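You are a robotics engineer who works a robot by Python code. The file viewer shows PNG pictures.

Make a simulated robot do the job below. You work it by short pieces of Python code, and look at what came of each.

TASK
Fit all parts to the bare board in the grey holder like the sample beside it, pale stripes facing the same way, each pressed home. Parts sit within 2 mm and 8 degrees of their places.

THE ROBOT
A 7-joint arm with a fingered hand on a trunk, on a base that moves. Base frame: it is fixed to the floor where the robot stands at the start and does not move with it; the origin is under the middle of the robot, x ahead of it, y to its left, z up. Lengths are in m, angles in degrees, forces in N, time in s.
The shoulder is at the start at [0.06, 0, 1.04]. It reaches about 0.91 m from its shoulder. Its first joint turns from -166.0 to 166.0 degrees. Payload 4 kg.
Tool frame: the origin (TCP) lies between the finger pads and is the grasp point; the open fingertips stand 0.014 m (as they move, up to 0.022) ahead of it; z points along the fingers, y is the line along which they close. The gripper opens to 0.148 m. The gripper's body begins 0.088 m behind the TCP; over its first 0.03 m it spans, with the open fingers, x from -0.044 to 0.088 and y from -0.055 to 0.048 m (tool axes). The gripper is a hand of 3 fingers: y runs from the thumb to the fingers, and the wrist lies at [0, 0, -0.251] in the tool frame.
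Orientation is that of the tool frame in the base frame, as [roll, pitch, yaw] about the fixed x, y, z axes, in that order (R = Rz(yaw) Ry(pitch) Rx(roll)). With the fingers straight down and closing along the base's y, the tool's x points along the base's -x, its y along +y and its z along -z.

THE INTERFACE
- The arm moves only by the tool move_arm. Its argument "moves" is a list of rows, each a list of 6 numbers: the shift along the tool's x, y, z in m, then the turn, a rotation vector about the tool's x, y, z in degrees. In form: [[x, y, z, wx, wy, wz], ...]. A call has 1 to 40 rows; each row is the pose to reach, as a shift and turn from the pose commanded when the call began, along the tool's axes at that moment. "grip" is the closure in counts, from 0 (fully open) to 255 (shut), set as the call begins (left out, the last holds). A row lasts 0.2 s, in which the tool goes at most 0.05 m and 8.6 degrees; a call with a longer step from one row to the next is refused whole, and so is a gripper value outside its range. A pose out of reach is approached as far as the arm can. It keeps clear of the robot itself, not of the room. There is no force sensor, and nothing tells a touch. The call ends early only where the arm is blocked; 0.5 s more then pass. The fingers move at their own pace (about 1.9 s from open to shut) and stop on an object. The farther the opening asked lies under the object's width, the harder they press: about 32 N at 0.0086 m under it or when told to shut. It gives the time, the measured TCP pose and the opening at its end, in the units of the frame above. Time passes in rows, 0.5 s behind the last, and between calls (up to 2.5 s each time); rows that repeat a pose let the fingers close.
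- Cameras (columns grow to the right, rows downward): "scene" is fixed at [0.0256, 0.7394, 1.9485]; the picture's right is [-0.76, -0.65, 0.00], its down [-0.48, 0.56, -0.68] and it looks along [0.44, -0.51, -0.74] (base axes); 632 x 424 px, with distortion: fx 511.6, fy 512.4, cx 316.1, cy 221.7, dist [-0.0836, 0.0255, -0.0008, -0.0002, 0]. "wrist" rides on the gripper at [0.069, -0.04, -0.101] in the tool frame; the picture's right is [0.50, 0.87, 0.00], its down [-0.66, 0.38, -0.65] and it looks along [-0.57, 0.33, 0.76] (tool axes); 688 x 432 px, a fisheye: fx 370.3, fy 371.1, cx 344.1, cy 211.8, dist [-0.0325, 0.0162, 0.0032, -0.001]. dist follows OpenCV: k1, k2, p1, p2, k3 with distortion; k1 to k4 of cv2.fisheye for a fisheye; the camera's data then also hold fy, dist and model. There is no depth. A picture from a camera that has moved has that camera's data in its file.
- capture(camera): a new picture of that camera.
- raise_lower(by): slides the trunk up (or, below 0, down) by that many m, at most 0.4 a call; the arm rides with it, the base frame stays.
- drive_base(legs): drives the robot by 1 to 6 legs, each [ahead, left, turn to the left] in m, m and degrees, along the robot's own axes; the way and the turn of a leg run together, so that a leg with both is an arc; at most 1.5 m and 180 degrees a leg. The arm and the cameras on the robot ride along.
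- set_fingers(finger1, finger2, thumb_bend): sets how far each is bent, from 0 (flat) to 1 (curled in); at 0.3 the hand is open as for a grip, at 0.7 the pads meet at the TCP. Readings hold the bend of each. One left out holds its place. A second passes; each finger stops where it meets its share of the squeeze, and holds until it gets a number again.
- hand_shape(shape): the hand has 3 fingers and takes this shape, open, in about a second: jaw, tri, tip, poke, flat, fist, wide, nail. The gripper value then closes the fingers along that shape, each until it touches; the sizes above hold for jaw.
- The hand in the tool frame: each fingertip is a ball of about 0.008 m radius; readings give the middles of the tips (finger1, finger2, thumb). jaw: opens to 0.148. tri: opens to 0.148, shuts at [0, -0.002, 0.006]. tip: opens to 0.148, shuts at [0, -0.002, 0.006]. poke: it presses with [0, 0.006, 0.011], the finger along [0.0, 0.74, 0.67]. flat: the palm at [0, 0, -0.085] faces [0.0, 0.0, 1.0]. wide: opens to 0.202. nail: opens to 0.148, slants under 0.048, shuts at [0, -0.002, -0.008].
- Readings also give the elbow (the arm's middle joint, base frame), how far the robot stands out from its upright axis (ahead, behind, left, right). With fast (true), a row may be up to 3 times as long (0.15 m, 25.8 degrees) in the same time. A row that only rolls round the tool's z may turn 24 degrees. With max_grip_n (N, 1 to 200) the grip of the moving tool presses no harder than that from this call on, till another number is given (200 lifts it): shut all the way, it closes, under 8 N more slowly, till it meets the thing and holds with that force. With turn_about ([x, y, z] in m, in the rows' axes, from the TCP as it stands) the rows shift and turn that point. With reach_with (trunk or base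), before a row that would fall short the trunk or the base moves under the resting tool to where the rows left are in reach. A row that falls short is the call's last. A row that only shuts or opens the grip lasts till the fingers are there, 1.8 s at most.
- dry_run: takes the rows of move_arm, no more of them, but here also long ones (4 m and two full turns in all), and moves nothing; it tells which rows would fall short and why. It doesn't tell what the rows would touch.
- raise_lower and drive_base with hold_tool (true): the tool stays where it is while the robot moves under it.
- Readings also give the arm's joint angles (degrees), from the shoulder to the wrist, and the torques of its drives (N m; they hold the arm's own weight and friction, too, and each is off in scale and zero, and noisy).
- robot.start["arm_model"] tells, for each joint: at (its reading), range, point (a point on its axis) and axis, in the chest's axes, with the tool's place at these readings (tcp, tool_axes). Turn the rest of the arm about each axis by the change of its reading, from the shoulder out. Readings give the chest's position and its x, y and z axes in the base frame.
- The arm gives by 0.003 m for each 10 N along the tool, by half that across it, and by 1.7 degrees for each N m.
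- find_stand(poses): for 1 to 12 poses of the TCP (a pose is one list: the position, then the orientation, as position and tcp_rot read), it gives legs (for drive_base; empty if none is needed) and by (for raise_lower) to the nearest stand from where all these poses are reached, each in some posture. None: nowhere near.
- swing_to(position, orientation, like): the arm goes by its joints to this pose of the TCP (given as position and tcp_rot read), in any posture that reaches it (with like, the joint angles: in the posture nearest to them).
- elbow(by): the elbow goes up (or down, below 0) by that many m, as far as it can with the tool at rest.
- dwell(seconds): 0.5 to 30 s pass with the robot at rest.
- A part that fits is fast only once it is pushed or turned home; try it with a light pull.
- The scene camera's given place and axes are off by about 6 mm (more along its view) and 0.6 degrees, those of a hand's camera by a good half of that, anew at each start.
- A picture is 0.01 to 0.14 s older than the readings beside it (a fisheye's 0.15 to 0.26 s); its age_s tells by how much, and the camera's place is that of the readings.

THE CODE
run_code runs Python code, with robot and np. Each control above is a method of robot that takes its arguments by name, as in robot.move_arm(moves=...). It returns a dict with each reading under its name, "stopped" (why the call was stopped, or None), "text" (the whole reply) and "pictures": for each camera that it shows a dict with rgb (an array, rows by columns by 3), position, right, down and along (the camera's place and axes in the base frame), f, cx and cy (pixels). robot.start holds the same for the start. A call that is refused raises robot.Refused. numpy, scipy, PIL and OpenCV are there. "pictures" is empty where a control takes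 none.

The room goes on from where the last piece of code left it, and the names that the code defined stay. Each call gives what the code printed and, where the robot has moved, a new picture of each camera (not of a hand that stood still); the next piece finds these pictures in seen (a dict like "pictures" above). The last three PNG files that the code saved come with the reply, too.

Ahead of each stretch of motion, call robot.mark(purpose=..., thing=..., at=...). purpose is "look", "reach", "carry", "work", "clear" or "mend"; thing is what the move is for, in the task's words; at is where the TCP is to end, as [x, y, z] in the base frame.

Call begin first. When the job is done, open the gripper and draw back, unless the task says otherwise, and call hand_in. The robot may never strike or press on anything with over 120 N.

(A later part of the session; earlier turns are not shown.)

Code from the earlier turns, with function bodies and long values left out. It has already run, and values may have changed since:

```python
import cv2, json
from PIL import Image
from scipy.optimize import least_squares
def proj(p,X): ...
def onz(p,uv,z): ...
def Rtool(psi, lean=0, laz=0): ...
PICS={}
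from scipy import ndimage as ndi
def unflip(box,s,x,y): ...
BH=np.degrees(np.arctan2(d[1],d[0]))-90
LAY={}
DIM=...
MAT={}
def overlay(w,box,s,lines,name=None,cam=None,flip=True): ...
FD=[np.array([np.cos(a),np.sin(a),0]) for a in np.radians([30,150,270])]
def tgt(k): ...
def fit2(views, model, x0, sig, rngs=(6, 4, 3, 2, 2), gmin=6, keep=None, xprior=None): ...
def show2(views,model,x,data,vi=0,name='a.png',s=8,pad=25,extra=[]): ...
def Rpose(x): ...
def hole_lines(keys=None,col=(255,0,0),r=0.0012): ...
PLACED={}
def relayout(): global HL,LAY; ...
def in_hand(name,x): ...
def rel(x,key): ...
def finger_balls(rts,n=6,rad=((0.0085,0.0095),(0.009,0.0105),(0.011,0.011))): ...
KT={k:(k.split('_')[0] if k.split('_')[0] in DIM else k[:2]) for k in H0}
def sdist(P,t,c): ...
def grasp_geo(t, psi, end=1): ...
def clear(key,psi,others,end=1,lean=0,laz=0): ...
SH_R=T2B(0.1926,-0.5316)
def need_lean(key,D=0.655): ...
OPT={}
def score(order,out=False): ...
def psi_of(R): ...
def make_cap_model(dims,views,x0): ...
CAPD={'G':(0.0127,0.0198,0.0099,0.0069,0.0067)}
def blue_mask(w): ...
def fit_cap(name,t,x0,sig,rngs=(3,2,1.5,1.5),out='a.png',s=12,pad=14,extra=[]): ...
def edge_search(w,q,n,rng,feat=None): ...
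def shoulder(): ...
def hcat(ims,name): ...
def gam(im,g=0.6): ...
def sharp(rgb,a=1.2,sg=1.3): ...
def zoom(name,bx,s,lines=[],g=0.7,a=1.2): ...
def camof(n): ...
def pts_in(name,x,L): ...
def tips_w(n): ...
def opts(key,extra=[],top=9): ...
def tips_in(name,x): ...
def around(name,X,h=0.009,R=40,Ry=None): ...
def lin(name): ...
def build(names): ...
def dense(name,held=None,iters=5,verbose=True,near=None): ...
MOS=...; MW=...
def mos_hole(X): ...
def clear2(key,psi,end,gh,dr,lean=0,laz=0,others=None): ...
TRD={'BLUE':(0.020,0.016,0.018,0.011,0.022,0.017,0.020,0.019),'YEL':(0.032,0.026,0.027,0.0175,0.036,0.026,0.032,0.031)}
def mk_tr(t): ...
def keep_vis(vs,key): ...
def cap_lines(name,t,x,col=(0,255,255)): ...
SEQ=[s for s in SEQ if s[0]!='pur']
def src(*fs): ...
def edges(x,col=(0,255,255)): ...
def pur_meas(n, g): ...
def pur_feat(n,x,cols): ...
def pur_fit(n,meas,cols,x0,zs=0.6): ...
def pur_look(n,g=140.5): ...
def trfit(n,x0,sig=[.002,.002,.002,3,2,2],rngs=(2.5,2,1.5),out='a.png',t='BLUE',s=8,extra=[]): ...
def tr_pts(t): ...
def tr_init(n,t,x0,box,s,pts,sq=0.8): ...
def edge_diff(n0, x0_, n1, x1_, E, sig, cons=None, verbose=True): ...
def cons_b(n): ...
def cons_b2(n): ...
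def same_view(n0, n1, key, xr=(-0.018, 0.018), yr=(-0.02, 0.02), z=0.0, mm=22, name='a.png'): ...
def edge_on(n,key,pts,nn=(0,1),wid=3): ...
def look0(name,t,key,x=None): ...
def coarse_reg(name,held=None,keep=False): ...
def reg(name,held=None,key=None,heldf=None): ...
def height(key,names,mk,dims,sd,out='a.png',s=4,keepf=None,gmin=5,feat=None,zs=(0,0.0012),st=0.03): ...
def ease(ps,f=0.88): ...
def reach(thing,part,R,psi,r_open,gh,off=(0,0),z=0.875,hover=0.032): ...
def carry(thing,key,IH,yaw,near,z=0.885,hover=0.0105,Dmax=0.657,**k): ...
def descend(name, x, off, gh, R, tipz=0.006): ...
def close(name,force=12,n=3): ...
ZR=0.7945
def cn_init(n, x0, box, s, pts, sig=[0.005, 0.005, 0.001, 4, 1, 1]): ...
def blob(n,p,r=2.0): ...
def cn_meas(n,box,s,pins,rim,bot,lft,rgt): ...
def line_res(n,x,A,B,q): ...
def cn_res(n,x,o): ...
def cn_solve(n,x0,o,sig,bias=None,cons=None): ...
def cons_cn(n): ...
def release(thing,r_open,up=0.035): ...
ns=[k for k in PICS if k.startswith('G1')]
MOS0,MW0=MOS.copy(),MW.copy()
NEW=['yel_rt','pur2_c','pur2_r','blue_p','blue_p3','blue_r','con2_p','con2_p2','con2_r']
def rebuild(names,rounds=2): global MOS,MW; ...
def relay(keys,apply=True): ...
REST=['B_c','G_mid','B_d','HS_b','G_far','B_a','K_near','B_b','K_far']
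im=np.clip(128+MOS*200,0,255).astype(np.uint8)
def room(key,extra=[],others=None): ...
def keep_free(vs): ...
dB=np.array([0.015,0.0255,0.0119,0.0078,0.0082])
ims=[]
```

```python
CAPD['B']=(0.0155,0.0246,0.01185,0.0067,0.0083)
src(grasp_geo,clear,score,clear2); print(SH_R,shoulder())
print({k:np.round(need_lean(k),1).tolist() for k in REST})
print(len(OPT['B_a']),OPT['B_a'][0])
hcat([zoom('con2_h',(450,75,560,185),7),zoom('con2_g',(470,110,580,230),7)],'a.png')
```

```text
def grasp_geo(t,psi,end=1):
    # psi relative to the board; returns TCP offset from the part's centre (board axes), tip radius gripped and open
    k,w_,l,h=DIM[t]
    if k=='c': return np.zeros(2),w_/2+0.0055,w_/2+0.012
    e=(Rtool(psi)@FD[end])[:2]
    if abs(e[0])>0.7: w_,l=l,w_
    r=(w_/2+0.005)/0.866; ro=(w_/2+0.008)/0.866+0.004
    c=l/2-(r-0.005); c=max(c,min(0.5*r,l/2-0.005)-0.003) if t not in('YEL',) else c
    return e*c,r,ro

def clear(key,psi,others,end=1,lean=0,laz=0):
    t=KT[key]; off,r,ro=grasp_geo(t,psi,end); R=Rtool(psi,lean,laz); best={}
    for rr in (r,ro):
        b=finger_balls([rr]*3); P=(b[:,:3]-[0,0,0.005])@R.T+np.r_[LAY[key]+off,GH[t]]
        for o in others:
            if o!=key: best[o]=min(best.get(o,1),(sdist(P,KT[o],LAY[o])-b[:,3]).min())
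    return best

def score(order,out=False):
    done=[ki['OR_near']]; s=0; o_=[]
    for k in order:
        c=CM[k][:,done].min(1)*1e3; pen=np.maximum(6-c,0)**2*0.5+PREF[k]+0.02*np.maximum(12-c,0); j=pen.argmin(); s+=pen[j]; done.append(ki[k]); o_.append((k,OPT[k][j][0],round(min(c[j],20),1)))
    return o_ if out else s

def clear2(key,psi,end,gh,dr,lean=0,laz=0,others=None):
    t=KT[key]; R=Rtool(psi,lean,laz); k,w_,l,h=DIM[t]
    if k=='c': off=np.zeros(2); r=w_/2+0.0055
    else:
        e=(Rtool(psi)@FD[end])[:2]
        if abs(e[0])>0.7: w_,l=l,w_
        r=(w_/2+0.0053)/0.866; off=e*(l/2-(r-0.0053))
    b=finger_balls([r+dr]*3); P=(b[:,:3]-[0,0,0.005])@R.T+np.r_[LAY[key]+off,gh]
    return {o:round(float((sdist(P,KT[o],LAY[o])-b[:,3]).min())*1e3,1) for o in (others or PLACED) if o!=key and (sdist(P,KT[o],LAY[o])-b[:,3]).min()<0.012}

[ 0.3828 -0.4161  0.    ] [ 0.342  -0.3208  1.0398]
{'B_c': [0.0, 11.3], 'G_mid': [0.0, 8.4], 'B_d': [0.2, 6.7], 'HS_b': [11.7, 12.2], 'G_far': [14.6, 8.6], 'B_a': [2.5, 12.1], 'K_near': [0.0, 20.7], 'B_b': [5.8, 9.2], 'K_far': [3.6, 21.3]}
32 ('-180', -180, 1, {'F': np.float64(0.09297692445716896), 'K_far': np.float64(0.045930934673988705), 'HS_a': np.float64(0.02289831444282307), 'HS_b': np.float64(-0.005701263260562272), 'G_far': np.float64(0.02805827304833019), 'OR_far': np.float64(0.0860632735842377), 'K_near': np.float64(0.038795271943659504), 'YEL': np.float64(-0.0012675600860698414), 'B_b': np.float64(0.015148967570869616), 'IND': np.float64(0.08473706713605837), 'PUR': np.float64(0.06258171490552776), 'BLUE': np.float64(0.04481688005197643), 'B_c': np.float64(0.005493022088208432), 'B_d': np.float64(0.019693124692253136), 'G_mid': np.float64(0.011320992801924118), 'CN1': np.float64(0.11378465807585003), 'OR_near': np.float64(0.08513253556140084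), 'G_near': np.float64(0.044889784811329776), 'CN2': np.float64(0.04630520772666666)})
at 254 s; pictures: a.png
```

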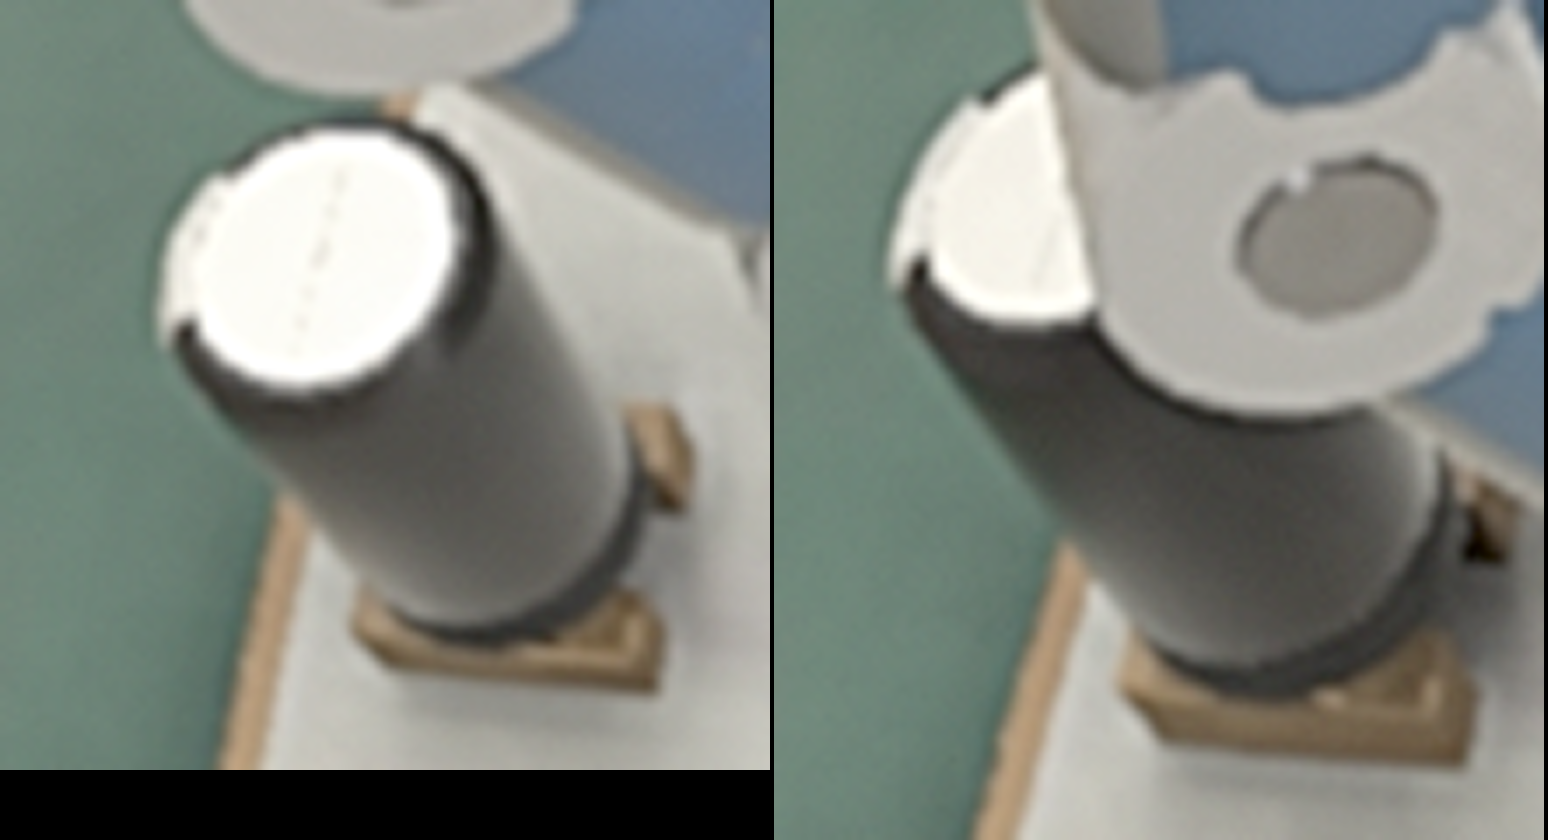

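```python
DIM['B']=('c',0.0158,0.0158,0.0248); DIM['G']=('c',0.0127,0.0127,0.0203)
def sd2(P,o):
    t_=KT[o]; d=P-np.r_[LAY[o],0]
    def bx_(w,l,h): 
        q=np.c_[abs(d[:,0])-w/2,abs(d[:,1])-l/2,d[:,2]-h]; return np.linalg.norm(np.maximum(q,0),axis=1)+np.minimum(q.max(1),0)
    if t_ in TRD: D=TRD[t_]; return np.minimum(bx_(*D[:3]),bx_(*D[3:6]))
    return sdist(P,t_,LAY[o])
GH2={'B':0.0215,'G':0.0175,'K':0.031,'HS':0.026}
def room2(key,psi,gh=None,dr=0.0055,lean=None,end=1,others=None,laz=None):
    t_=KT[key]; k,w_,l_,h_=DIM[t_]; gh=gh or GH2[t_]; ln,az=need_lean(key); ln=ln if lean is None else lean; az=az if laz is None else laz; R=Rtool(psi,ln,az-0*BH)
    if k=='c': off=np.zeros(2); r=w_/2+0.005
    else:
        e=(Rtool(psi)@FD[end])[:2]; r=(w_/2+0.0053)/0.866; off=e*(l_/2-(r-0.0053))
    out={}
    for rr in(r,r+dr):
        b_=finger_balls([rr]*3,8); P=(b_[:,:3]-[0,0,0.005])@R.T+np.r_[LAY[key]+off,gh]
        for o in (others or LAY):
            if o!=key: out[o]=min(out.get(o,99),float((sd2(P,o)-b_[:,3]).min()*1e3))
    return out
print(need_lean('HS_b'),np.degrees(np.arctan2(*(tgt('HS_b')[:2]-SH_R[:2])[::-1])))
CL=['B_c','G_mid','B_d','HS_b','G_far','B_a','B_b']
def lazb(key): return need_lean(key)[1]-BH
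PS={k:([(p,1) for p in range(-255,65,5)] if k!='HS_b' else [(-120,1),(-240,0),(0,2),(-180,2),(-60,0),(60,1)]) for k in CL}
CM2={k:[room2(k,p,end=e,laz=lazb(k)) for p,e in PS[k]] for k in CL}
import itertools
base_={k:np.array([min(c[o] for o in PLACED) for c in CM2[k]]) for k in CL}; pair={(k,o):np.array([c[o] for c in CM2[k]]) for k in CL for o in CL if o!=k}
res_=[]
for od in itertools.permutations(CL):
    o_=[]
    for i,k in enumerate(od):
        c=base_[k]
        for o in od[:i]: c=np.minimum(c,pair[(k,o)])
        j=c.argmax(); o_.append((k,PS[k][j][0],round(c[j],1)))
    res_.append((sum(max(8-c,0)**2 for _,_,c in o_),o_))
res_.sort(key=lambda a:a[0])
for s_,o_ in res_[:6]: print(round(s_,1),[(k,p,float(c)) for k,p,c in o_])
print()
for s_,o_ in [r for r in res_ if [k for k,_,_ in r[1]]==CL]+[r for r in res_ if r[1][0][0]=='B_c'][:4]: print(round(s_,1),[(k,p,float(c)) for k,p,c in o_])
```

```text
(np.float64(11.663994163545627), np.float64(12.197520674287068)) 12.197520674287068
8.2 [('G_mid', -125, 13.8), ('HS_b', -120, 29.0), ('G_far', -130, 10.6), ('B_a', -220, 8.5), ('B_c', -190, 5.5), ('B_b', -215, 6.6), ('B_d', -190, 12.3)]
8.2 [('G_mid', -125, 13.8), ('HS_b', -120, 29.0), ('G_far', -130, 10.6), ('B_a', -220, 8.5), ('B_b', -215, 6.6), ('B_c', -190, 5.5), ('B_d', -190, 12.3)]
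8.2 [('G_mid', -125, 13.8), ('HS_b', -120, 29.0), ('G_far', -130, 10.6), ('B_a', -220, 8.5), ('B_b', -215, 6.6), ('B_d', -190, 12.3), ('B_c', -190, 5.5)]
8.2 [('G_mid', -125, 13.8), ('HS_b', -120, 29.0), ('B_a', -220, 8.5), ('B_c', -190, 5.5), ('G_far', -130, 10.6), ('B_b', -215, 6.6), ('B_d', -190, 12.3)]
8.2 [('G_mid', -125, 13.8), ('HS_b', -120, 29.0), ('B_a', -220, 8.5), ('G_far', -130, 10.6), ('B_c', -190, 5.5), ('B_b', -215, 6.6), ('B_d', -190, 12.3)]
8.2 [('G_mid', -125, 13.8), ('HS_b', -120, 29.0), ('B_a', -220, 8.5), ('G_far', -130, 10.6), ('B_b', -215, 6.6), ('B_c', -190, 5.5), ('B_d', -190, 12.3)]

52.6 [('B_c', -145, 15.4), ('G_mid', -150, 9.7), ('B_d', -85, 16.2), ('HS_b', -120, 25.1), ('G_far', -130, 10.6), ('B_a', -115, 1.4), ('B_b', -220, 5.0)]
45.5 [('B_c', -145, 15.4), ('G_mid', -150, 9.7), ('HS_b', -120, 25.1), ('G_far', -130, 10.6), ('B_a', -115, 1.4), ('B_b', -215, 6.6), ('B_d', -190, 12.3)]
45.5 [('B_c', -145, 15.4), ('G_mid', -150, 9.7), ('HS_b', -120, 25.1), ('B_a', -115, 1.4), ('G_far', -130, 10.6), ('B_b', -215, 6.6), ('B_d', -190, 12.3)]
45.5 [('B_c', -145, 15.4), ('HS_b', -120, 25.1), ('G_mid', -150, 9.7), ('G_far', -130, 10.6), ('B_a', -115, 1.4), ('B_b', -215, 6.6), ('B_d', -190, 12.3)]
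45.5 [('B_c', -145, 15.4), ('HS_b', -120, 25.1), ('G_mid', -150, 9.7), ('B_a', -115, 1.4), ('G_far', -130, 10.6), ('B_b', -215, 6.6), ('B_d', -190, 12.3)]
at 254 s; pictures: none, as the robot has not moved
```

```python
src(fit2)
print('G_mid',[(p,round(c,1)) for (p,e),c in zip(PS['G_mid'],base_['G_mid']) if c>6])
X=onz(camof('con2_g'),(96,247),ZR+0.0203)[0]; X2=onz(camof('blue_h'),(306,355),ZR+0.0203)[0]; print(X,X2,MAT['G3'])
MAT['G3'][:2]=MAT['G3'][:2]+[0.003,0.002]
Rg=Rtool(22-125)
w=reach('green capacitor','G3',Rg,-103,0.021,0.016,z=0.882,hover=0.03)
x0=np.r_[MAT['G3'][:2],ZR,22,0,0]
bxb=around('G3_h',x0,0.01,40); hcat([zoom('G3_h',bxb,11,cap_lines('G3_h','G',x0))],'a.png')
```

```text
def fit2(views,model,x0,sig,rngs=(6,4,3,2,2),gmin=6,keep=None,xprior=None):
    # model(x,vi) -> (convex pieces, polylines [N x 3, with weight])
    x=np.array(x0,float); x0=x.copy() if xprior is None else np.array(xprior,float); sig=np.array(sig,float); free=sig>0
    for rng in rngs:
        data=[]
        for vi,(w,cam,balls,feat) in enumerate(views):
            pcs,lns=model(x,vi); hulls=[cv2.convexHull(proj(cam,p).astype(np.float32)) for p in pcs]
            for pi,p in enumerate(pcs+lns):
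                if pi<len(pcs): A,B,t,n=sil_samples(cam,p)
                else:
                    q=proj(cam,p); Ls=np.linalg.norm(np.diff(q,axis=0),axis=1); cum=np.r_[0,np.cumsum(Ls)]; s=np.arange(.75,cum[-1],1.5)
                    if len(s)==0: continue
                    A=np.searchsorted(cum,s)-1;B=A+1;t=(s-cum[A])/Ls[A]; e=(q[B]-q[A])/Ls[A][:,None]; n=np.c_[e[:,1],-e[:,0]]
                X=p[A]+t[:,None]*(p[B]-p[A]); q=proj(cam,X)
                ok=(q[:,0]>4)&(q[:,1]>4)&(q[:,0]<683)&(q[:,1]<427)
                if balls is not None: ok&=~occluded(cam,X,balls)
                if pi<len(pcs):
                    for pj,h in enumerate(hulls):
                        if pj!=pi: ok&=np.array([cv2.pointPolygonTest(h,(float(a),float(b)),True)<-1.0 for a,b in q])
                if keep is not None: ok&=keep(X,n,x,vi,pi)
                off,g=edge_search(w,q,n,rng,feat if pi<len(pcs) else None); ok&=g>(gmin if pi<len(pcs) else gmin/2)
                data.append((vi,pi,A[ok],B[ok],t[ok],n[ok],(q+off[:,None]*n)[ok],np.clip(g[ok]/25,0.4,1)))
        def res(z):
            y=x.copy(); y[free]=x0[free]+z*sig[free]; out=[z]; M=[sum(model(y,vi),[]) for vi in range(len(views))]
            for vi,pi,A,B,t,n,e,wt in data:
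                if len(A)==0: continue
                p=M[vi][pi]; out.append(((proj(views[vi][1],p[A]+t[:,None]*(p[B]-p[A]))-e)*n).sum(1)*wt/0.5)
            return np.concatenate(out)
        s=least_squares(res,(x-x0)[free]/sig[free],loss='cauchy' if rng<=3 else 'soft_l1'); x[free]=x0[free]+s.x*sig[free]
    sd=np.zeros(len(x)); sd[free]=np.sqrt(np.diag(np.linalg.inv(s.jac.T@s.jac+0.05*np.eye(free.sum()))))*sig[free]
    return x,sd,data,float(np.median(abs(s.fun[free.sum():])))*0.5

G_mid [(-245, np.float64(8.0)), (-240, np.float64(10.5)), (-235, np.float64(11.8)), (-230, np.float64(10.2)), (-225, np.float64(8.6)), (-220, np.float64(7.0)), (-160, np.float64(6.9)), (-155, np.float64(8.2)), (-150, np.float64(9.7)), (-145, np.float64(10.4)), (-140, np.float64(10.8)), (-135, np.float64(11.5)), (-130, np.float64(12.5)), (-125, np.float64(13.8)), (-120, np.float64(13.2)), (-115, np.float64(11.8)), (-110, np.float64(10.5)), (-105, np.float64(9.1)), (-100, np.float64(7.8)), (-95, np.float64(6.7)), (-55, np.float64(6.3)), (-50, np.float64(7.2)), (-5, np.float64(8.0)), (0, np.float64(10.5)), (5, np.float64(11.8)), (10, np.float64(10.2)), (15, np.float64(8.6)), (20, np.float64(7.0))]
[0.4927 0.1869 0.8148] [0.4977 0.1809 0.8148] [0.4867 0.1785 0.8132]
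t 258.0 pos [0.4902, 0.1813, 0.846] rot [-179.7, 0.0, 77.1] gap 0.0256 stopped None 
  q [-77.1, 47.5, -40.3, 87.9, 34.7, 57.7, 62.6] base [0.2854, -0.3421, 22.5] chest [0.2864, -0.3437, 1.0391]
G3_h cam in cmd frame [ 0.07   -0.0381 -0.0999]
at 258 s; pictures: scene, wrist, a.png
```

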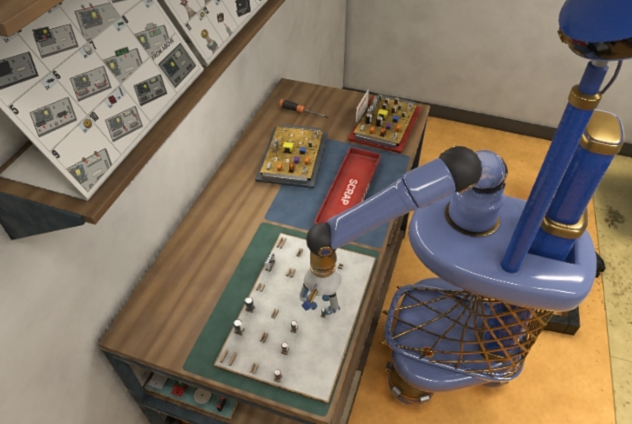

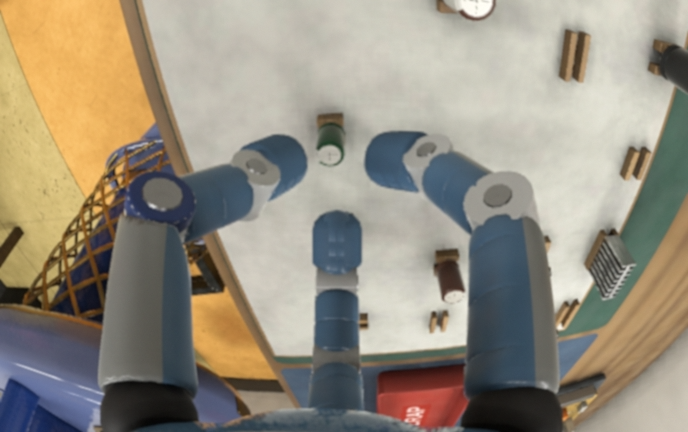

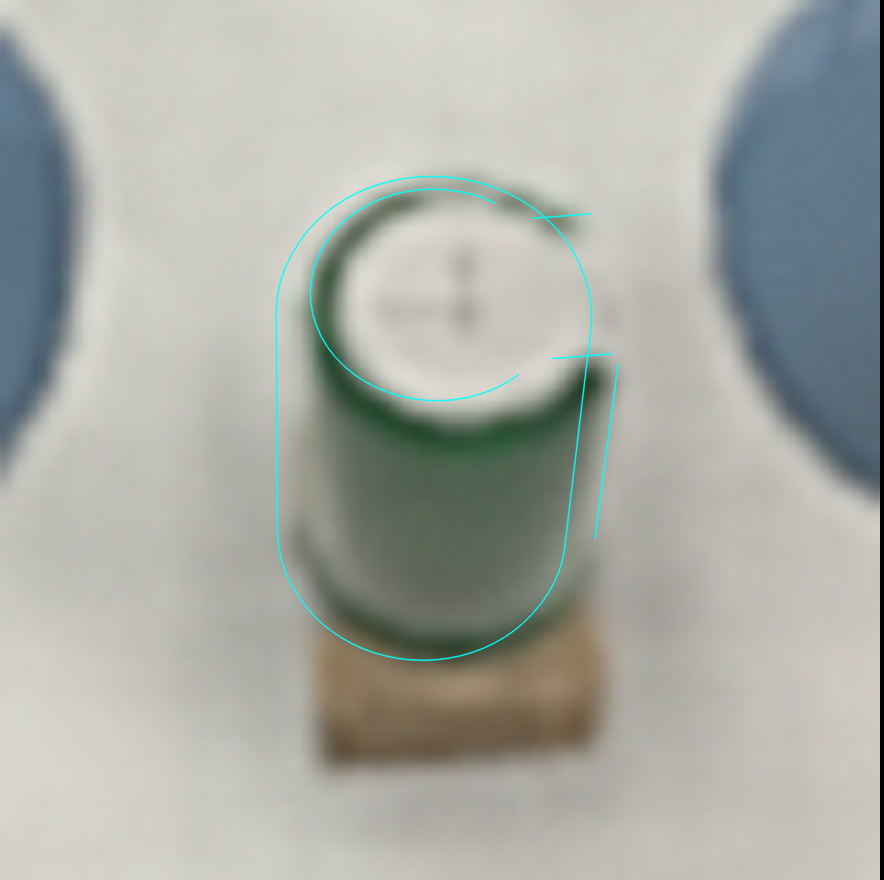

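```python
def cap_seek(n,t,x0,rng=0.005):
    D,h_,dd,sw,so=CAPD[t]; an=np.linspace(-2.2,2.2,24); G_=PICS[n]['rgb'].astype(float).min(2); best=None; R=Rpose(x0)
    ring=lambda r:np.c_[r*np.cos(an),r*np.sin(an),np.full(24,h_)]@R.T+x0[:3]; A,B=ring(dd/2-0.0006),ring(dd/2+0.0006); cam=camof(n)
    for dx in np.arange(-rng,rng+1e-6,0.0003):
        for dy in np.arange(-rng,rng+1e-6,0.0003):
            qa,qb=proj(cam,A+[dx,dy,0]),proj(cam,B+[dx,dy,0]); v=ndi.map_coordinates(G_,qa.T[::-1],order=1)-ndi.map_coordinates(G_,qb.T[::-1],order=1); s=np.clip(v,-60,60).mean()
            if best is None or s>best[0]: best=(s,dx,dy)
    x=np.array(x0,float); x[:2]+=best[1:]; return x
def cap_mat(n,t,x0,sz=0.001,out='a.png',rng=0.005):
    x0=cap_seek(n,t,x0,rng); x=fit_cap(n,t,x0,[.001,.001,sz,3,.05,.05],rngs=(2,1.5,1.5),out=out); tips_in(n,x); return x
x=cap_mat('G3_h','G',x0,out='b.png')
descend('G3_h',x,(0,0),0.016,Rg)
xg=cap_mat('G3_g','G',x,sz=0.002)
```

```text
G3_h [ 0.4885  0.1801  0.7934 28.0402  0.0084  0.0005] sd [0.16 0.51 0.96] [2.6 0.1 0. ] e 0.13 in tool [-2.1 -2.8 52.2] top [-2.1 -2.9 31.9]
tips in part [[22.5, 7.2, 46.6], [0.6, -21.0, 46.1], [-12.1, 13.0, 45.5]]
correction mm [ -3.4  -1.4 -30.2]
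G3_g cam in cmd frame [ 0.0685 -0.0374 -0.1002]
G3_g [ 0.4899  0.1784  0.7932 28.5787  0.0187  0.0044] sd [0.16 0.42 0.6 ] [1.9 0.1 0. ] e 0.15 in tool [ 0.   1.2 22.4] top [0.  1.1 2.1]
tips in part [[18.1, 8.1, 16.9], [-4.1, -19.9, 16.3], [-16.4, 14.3, 15.8]]
at 259 s; pictures: scene, wrist, b.png, a.png
```

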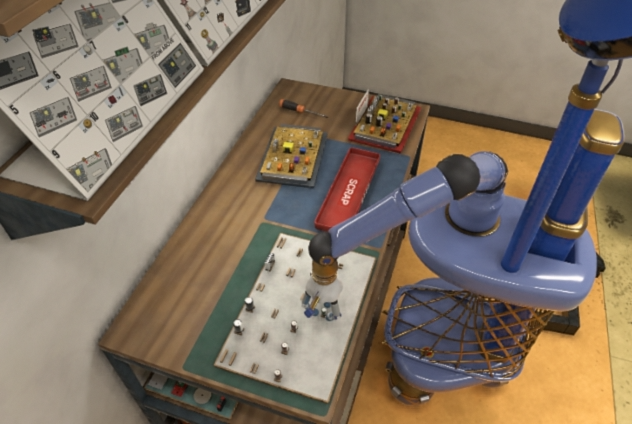

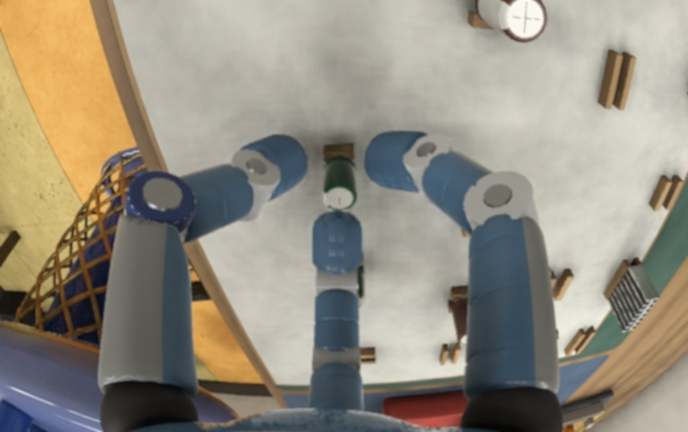

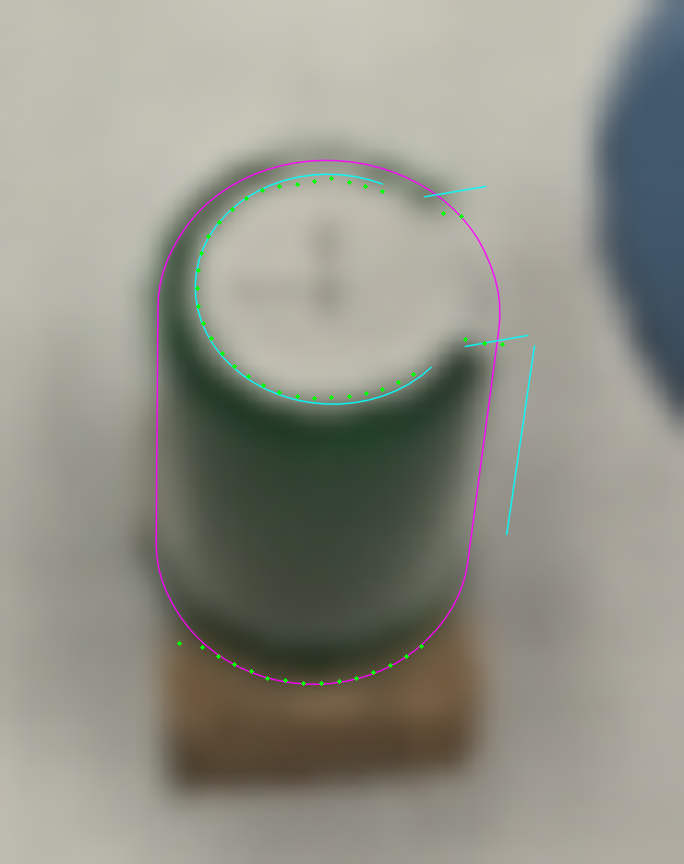

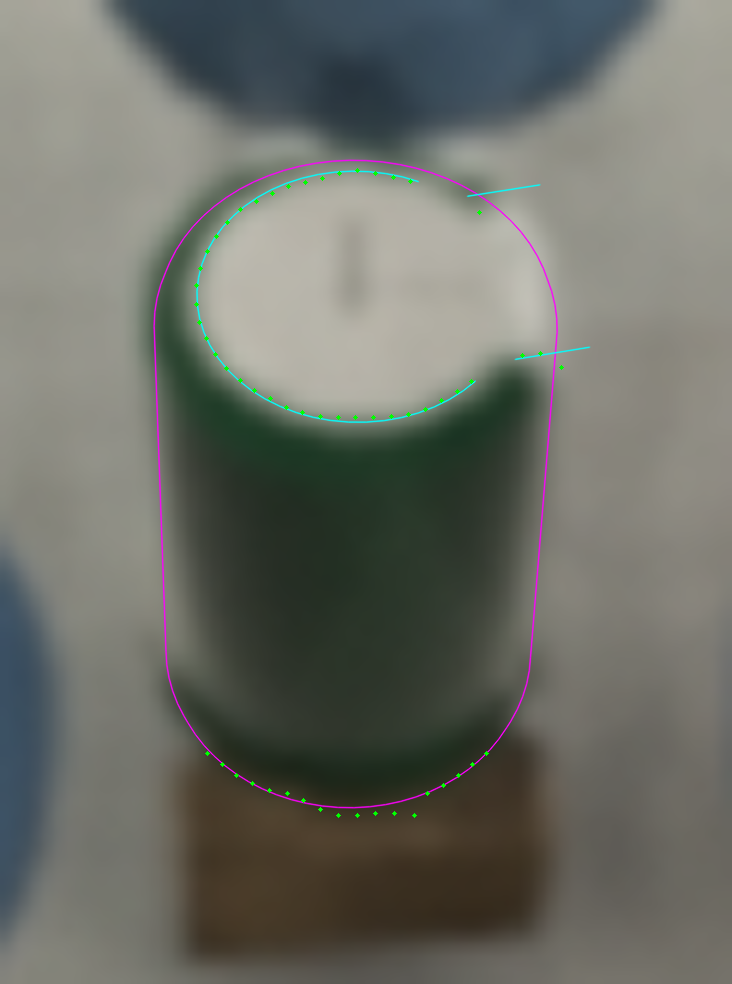

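```python
def top_view(n,t,x,mm=32,R_=None,g=0.8,stretch=False):
    D,h_,dd,sw,so=CAPD[t]; R_=R_ or D/2+0.0025; gx,gy=np.meshgrid(np.arange(R_,-R_,-1e-3/mm),np.arange(R_,-R_,-1e-3/mm),indexing='ij'); X=np.c_[gx.ravel(),gy.ravel(),np.full(gx.size,h_)]@Rpose(x).T+x[:3]; q=proj(camof(n),X).astype(np.float32)
    im=cv2.remap(gam(sharp(PICS[n]['rgb'],0.8),g),q[:,0].reshape(gx.shape),q[:,1].reshape(gx.shape),cv2.INTER_CUBIC); c=gx.shape[0]//2
    if stretch:
        v=im[c-60:c+60,c-60:c+60].mean(); im=np.clip(150+(im.astype(float)-v)*5,0,255).astype(np.uint8)
    im=np.ascontiguousarray(im)
    for s in(slice(0,25),slice(-25,None)): im[s,c]=(255,0,0); im[c,s]=(255,0,0)
    return im
def notch(n,t,x,verbose=True):
    # angles of the stripe's two edges in the dark ring of the top face
    D,h_,dd,sw,so=CAPD[t]; im=lin(n).min(2); an=np.radians(np.arange(110,250.01,0.5)); out=[]
    for r in(dd/2+0.0005,dd/2+0.0008):
        X=np.c_[r*np.cos(an),r*np.sin(an),np.full(len(an),h_-0.0002)]@Rpose(x).T+x[:3]; v=ndi.map_coordinates(im,proj(camof(n),X).T[::-1],order=3); a_=np.degrees(an); g=np.gradient(ndi.gaussian_filter1d(v,5))
        i=np.argmax(np.where(a_<180,g,-9)); j=np.argmin(np.where(a_>180,g,9)); out.append(((a_[i]+a_[j])/2-180,2*r*np.sin(np.radians(a_[j]-a_[i])/2)*1e3,g[i]*100,g[j]*100))
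    if verbose: print(n,'notch centre, width',np.round(out,2).tolist())
    return np.mean([o[0] for o in out])
ims=[]
for n,xx in(('G3_h',x),('G3_g',xg)):
    y=xx.copy(); y[3]=22; notch(n,'G',y); ims+=[top_view(n,'G',y,mm=26),top_view(n,'G',y,mm=26,stretch=True)]
hcat(ims,'a.png')
```

```text
G3_h notch centre, width [[3.25, 5.6, 1.02, -0.75], [2.75, 6.0, 1.06, -0.77]]
G3_g notch centre, width [[2.75, 5.6, 1.29, -1.07], [2.75, 6.0, 1.28, -1.09]]
at 259 s; pictures: a.png
```

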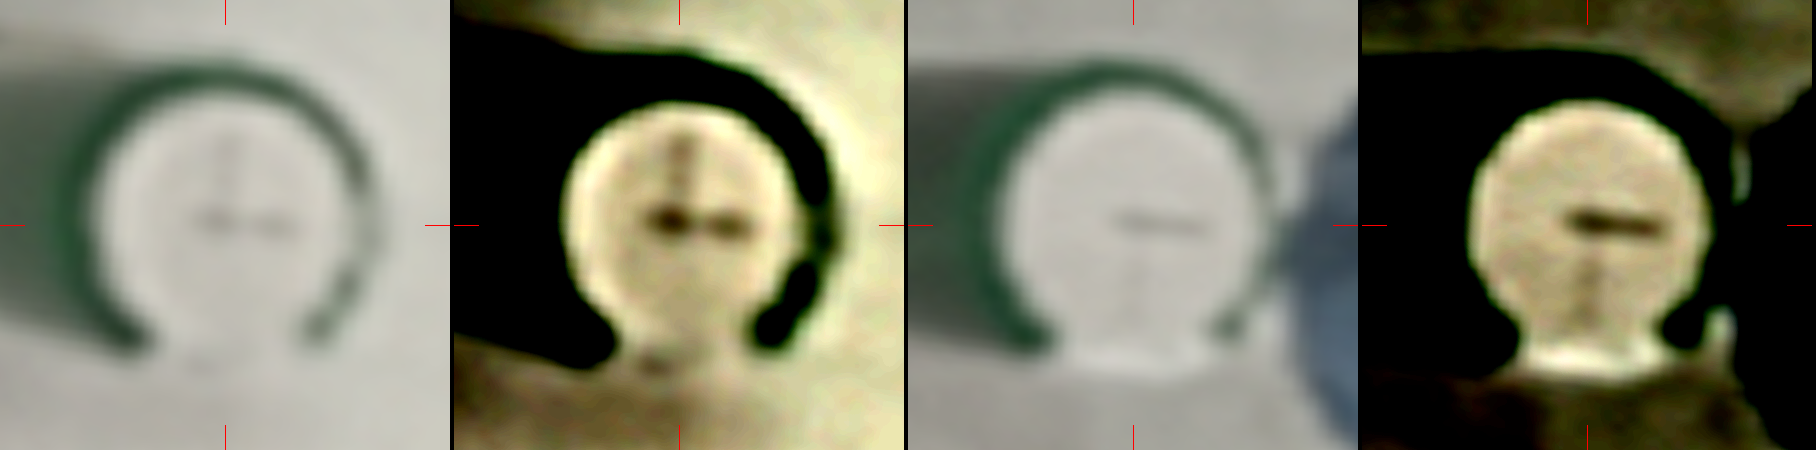

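```python
close('G3_c',force=14,n=3)
def circ_cons(n,s=0.35,gh=None,sg=0.6):
    def c(x):
        T=(tips_w(n)-x[:3])@Rpose(x)*1e3; r=np.hypot(T[:,0],T[:,1]); o=list((r-r.mean())/s)
        if gh is not None: o.append((T[:,2].mean()-gh)/sg)
        return np.array(o)
    return c
def cap_edges(n,t,x,rng=1.8,gmin=5):
    # measured points of the top disc's edge and of the foot's front arc
    D,h_,dd,sw,so=CAPD[t]; cam=camof(n); R=Rpose(x); c=R.T@(cam['position']-x[:3]); az=np.arctan2(c[1],c[0]); a0=np.arcsin(sw/dd)+0.2
    bm=cv2.dilate(blue_mask(PICS[n]).astype(np.uint8),np.ones((3,3),np.uint8)); out=[]
    for kind,an,r,z in(('top',np.linspace(-np.pi+a0,np.pi-a0,30),dd/2,h_),('foot',az+np.radians(np.linspace(-55,55,19)),D/2-0.0002,0.0004)):
        L=np.c_[r*np.cos(an),r*np.sin(an),np.full(len(an),z)]; T=np.c_[-np.sin(an),np.cos(an),0*an]*1e-4; q=pts_in(n,x,L); tq=pts_in(n,x,L+T)-q; nn=np.c_[tq[:,1],-tq[:,0]]; nn/=np.linalg.norm(nn,axis=1)[:,None]
        c0=pts_in(n,x,[[0,0,z]])[0]; nn*=np.sign(((q-c0)*nn).sum(1))[:,None]; off,g=edge_search(PICS[n],q,nn,rng,None); e=q+off[:,None]*nn; good=g>gmin
        if kind=='foot':
            for d in(-1.5,0,2):
                i=np.round(e+d*nn).astype(int); good&=bm[i[:,1],i[:,0]]==0
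        out.append((kind,an[good],e[good],nn[good],r,z))
    return out
def cap_solve(n,t,x0,sig,cons=None,bias=(0,0),it=3,out='a.png',s=12,dyaw=0.0,rng=2.2,extra=[],yaw_fit=True,verbose=True):
    x=np.array(x0[:6],float); x0=x.copy(); sig=np.array(sig,float); sig[3]=1e-6
    for k in range(it):
        E=cap_edges(n,t,x,rng if k==0 else 1.5)
        def res(z):
            y=x0+z*sig; y[3]=x[3]; o=[z]
            for (kind,an,e,nn,r,zz),b_ in zip(E,bias):
                L=np.c_[r*np.cos(an),r*np.sin(an),np.full(len(an),zz)]; o.append((((e-pts_in(n,y,L))*nn).sum(1)-b_)/0.4)
            if cons: o.append(cons(y))
            return np.concatenate(o)
        s_=least_squares(res,(x-x0)/sig*[1,1,1,0,1,1],loss='soft_l1'); yaw=x[3]; x=x0+s_.x*sig; x[3]=yaw
        if yaw_fit and k>0: x[3]+=notch(n,t,x,verbose=verbose and k==it-1)-dyaw
    sd=np.sqrt(np.diag(np.linalg.inv(s_.jac.T@s_.jac)))*sig; E=cap_edges(n,t,x,1.5); mb=[]
    for kind,an,e,nn,r,zz in E:
        L=np.c_[r*np.cos(an),r*np.sin(an),np.full(len(an),zz)]; d=((e-pts_in(n,x,L))*nn).sum(1); mb.append((len(an),round(float(np.median(d)),2) if len(an) else 0,round(float(d.std()),2) if len(an) else 0))
    if verbose: print(n,x,'sd',(sd[:3]*1e3).round(2),sd[4:].round(1),'edges (n, bias, sd)',mb,'in tool',(in_hand(n,x)[0]*1e3).round(1)); tips_in(n,x)
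    if out:
        bx_=around(n,x,CAPD[t][1]/2,int(CAPD[t][0]*1e3*1.5+14),int(CAPD[t][0]*1e3*1.5+CAPD[t][1]*1e3*0.7+8)); s=min(s,int(1000/(bx_[3]-bx_[1]))); w=dict(PICS[n]); w['rgb']=gam(sharp(w['rgb'],1.0),0.7); im=overlay(w,bx_,s,cap_lines(n,t,x)+extra,cam=camof(n),flip=False)
        for kind,an,e,nn,r,zz in E:
            for p in e: cv2.circle(im,(int((p[0]-bx_[0]+.5)*s),int((p[1]-bx_[1]+.5)*s)),2,(255,0,255),-1)
        hcat([im[::-1,::-1],zoom(n,bx_,s)],out)
    return x
xg0=xg.copy(); xg0[3]=22.5
xg1=cap_solve('G3_g','G',xg0,[.001,.001,.0005,0,.02,.02],dyaw=2.3,out='b.png')
x0=cap_seek('G3_c','G',xg1,0.003)
xc=cap_solve('G3_c','G',x0,[.001,.001,.0007,0,3,3],cons=circ_cons('G3_c'),dyaw=2.3)
```

```text
t 260.7 pos [0.4876, 0.1782, 0.8163] rot [-179.6, 0.0, 77.1] gap 0.0086 stopped None 
  q [-77.6, 50.4, -40.0, 89.5, 38.0, 54.3, 60.5] base [0.2854, -0.3421, 22.5] chest [0.2869, -0.3428, 1.04]
G3_c cam in cmd frame [ 0.0685 -0.0375 -0.1004]
[[0.0091, 0.0062, 0.0054], [-0.0099, 0.0047, 0.0058], [0.0001, -0.0119, 0.0053]]
G3_g notch centre, width [[2.25, 5.6, 1.29, -1.07], [2.25, 6.0, 1.28, -1.09]]
G3_g [ 0.4899  0.1785  0.7933 22.65    0.0216  0.0051] sd [0.08 0.21 0.31] [0. 0.] edges (n, bias, sd) [(30, -0.18, 0.16), (19, 0.01, 0.36)] in tool [ 0.1  1.2 22.3]
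tips in part [[17.1, 9.9, 16.8], [-2.0, -20.3, 16.3], [-17.8, 12.4, 15.7]]
G3_c notch centre, width [[2.5, 4.92, 0.82, -0.91], [2.25, 5.24, 0.63, -1.26]]
G3_c [ 0.4894  0.1783  0.7938 19.925  -0.2923 -2.044 ] sd [0.47 0.53 0.51] [0.8 1.2] edges (n, bias, sd) [(30, -0.07, 0.17), (1, -1.32, 0.0)] in tool [-0.3  0.8 21.9]
tips in part [[10.2, 4.7, 16.3], [-1.4, -10.5, 16.0], [-9.9, 6.9, 17.1]]
at 261 s; pictures: scene, wrist, b.png, a.png
```

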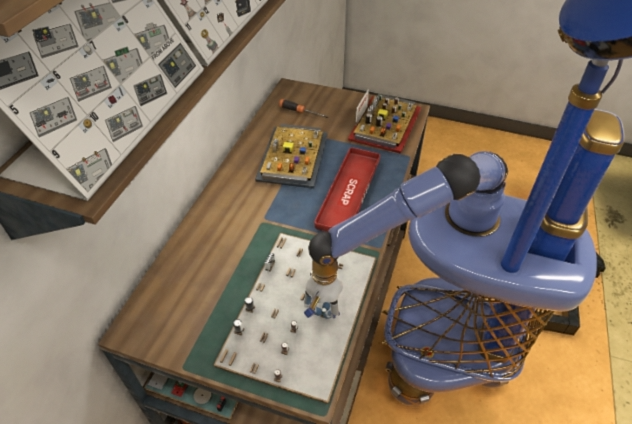

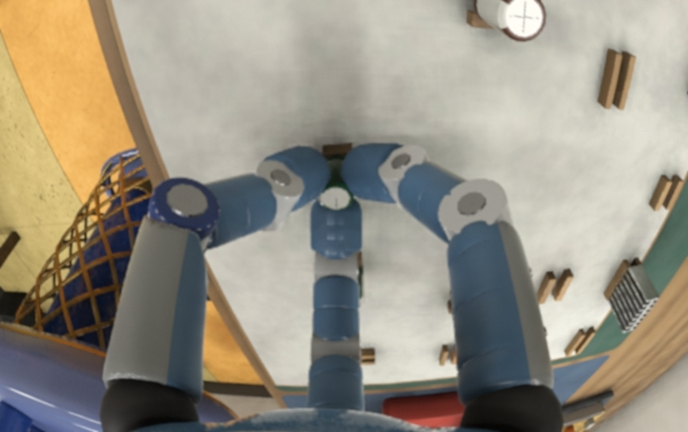

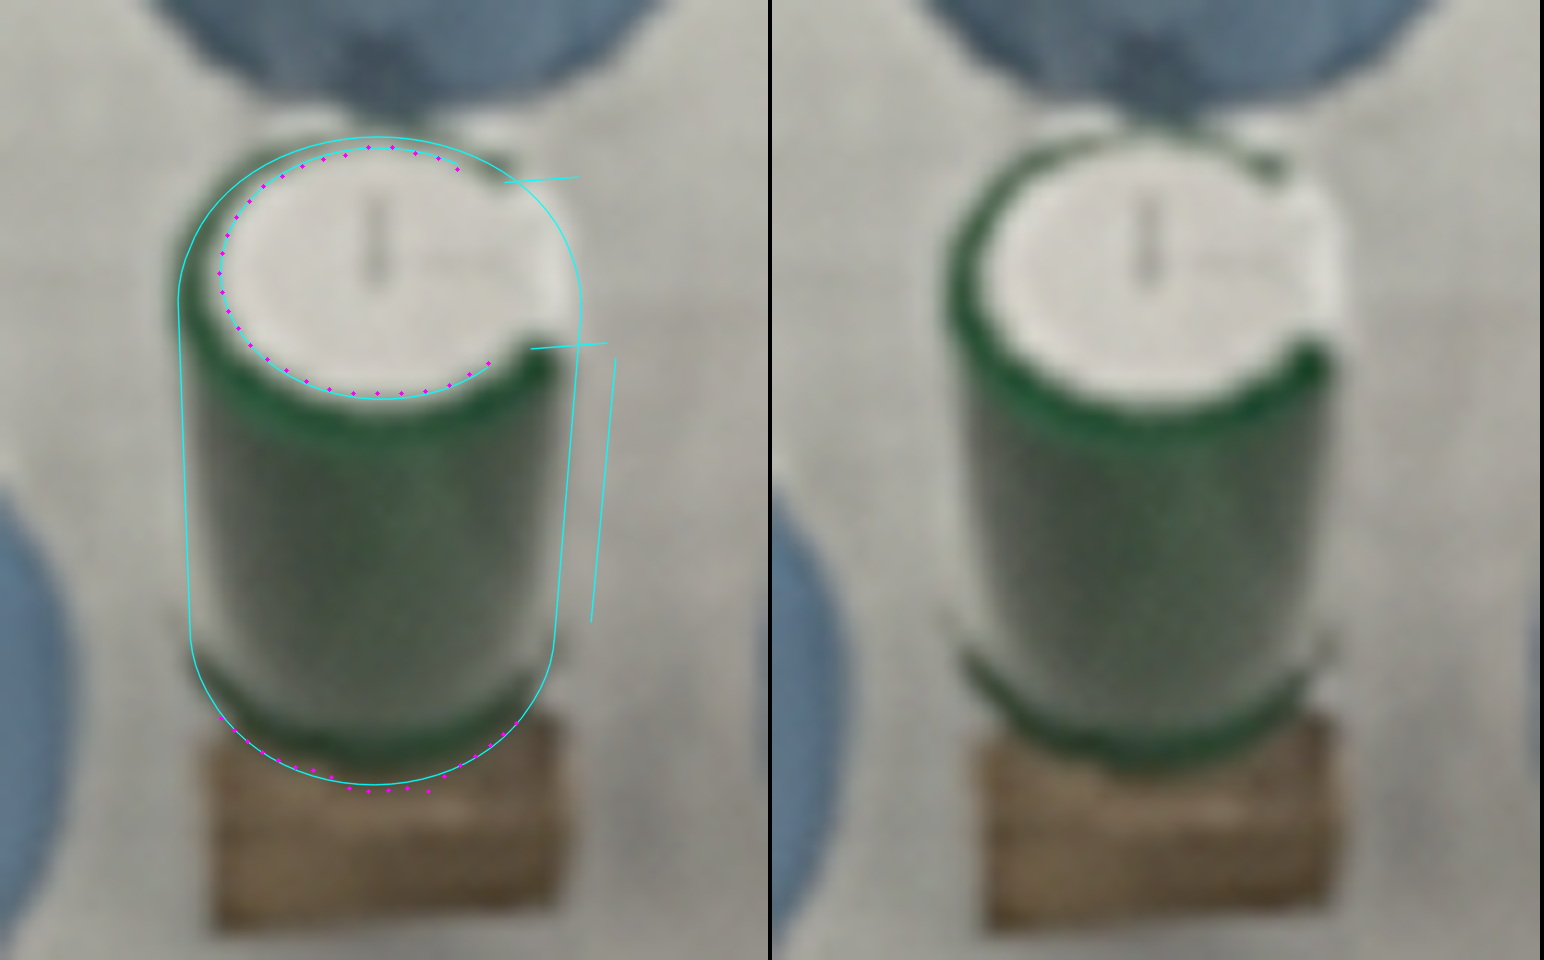

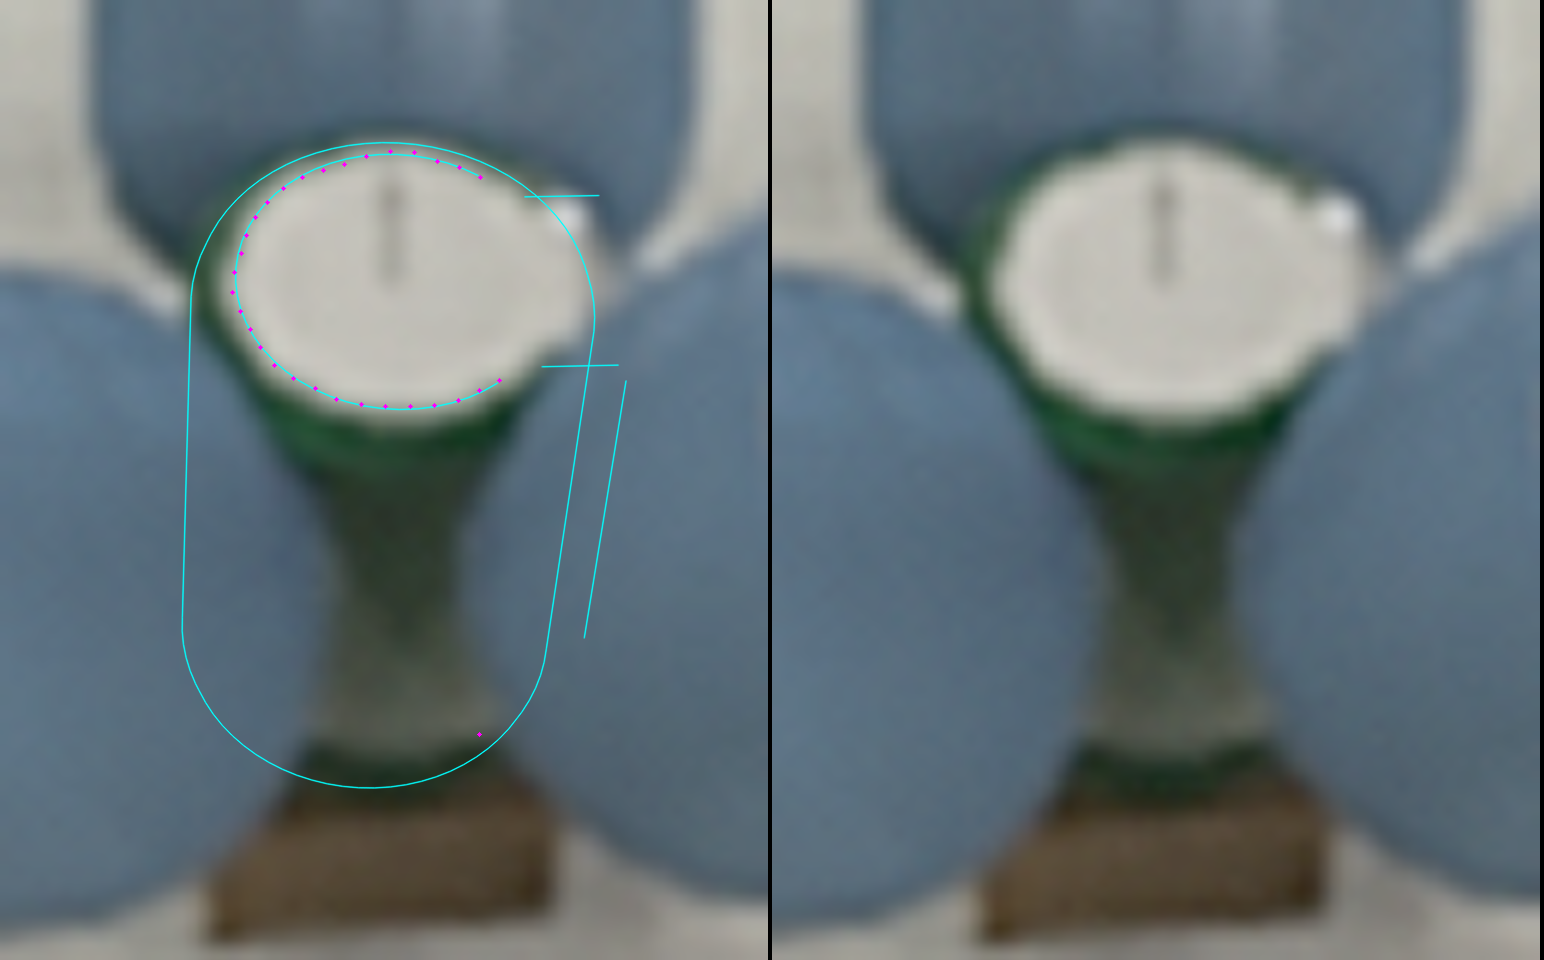

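```python
xc=cap_solve('G3_c','G',x0,[.001,.001,.0005,0,.5,.5],cons=circ_cons('G3_c'),yaw_fit=False,out=None); xc[3]=22.0
IH=in_hand('G3_c',xc); SEQ.append(('G3','G_mid'))
carry('green capacitor','G_mid',IH,BH,-94,z=0.885,hover=0.0095)
x0=look0('G3_p','G','G_mid'); x1=cap_seek('G3_p','G',x0,0.0015); print(rel(x1,'G_mid'))
x=cap_solve('G3_p','G',x1,[.001,.001,.0007,0,3,3],cons=circ_cons('G3_p',gh=16.4),yaw_fit=False,extra=hole_lines(['G_mid'])); print(rel(x,'G_mid')); notch('G3_p','G',x)
```

```text
G3_c [ 0.4884  0.1789  0.7944 22.65    0.228   0.2577] sd [0.22 0.36 0.41] [0.5 0.5] edges (n, bias, sd) [(30, -0.02, 0.15), (0, 0, 0)] in tool [ 0.1 -0.3 21.3]
tips in part [[10.5, 3.6, 15.9], [-1.8, -11.0, 15.6], [-9.4, 6.8, 16.0]]
tilt 1.8 lean 1.9
t 265.4 pos [1.0, -0.3265, 0.8375] rot [178.2, -0.1, 86.4] gap 0.0085 stopped None 
  q [13.2, 71.4, -35.6, 35.2, 34.4, 77.6, -6.8] base [0.2853, -0.3421, 22.5] chest [0.2875, -0.3443, 1.0391]
G3_p cam in cmd frame [ 0.0682 -0.0378 -0.0989]
G3_p dense n 37563 corr 0.98 del [-1.62  0.54 -0.9  -0.88 -2.66  0.37] last step 0.00
pred off mm [-0.25 -1.06  8.69] yaw -0.1 tilt [-0.9 -1.5]  tool-cmd mm [ 0.03 -1.24 -0.8 ] [[0.0102, 0.0053, 0.0056], [-0.0093, 0.0046, 0.0053], [0.0001, -0.0119, 0.0053]]
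off mm [ 0.06 -0.54  8.69] yaw -0.1 tilt [-0.9 -1.5]
G3_p [ 1.0002 -0.326   0.8165 31.1671  0.2769 -0.4825] sd [0.21 0.23 0.3 ] [0.4 0.6] edges (n, bias, sd) [(30, -0.05, 0.17), (9, -0.14, 0.47)] in tool [ 0.6 -0.8 21.5]
tips in part [[10.3, 4.7, 16.0], [-1.5, -10.9, 16.4], [-9.6, 6.3, 16.0]]
off mm [-0.39 -0.38  8.51] yaw -0.1 tilt [-0.  -0.6]
G3_p notch centre, width [[-2.75, 5.28, 0.83, -0.75], [-0.25, 5.32, 0.64, -0.86]]
at 265 s; pictures: scene, wrist, a.png
```

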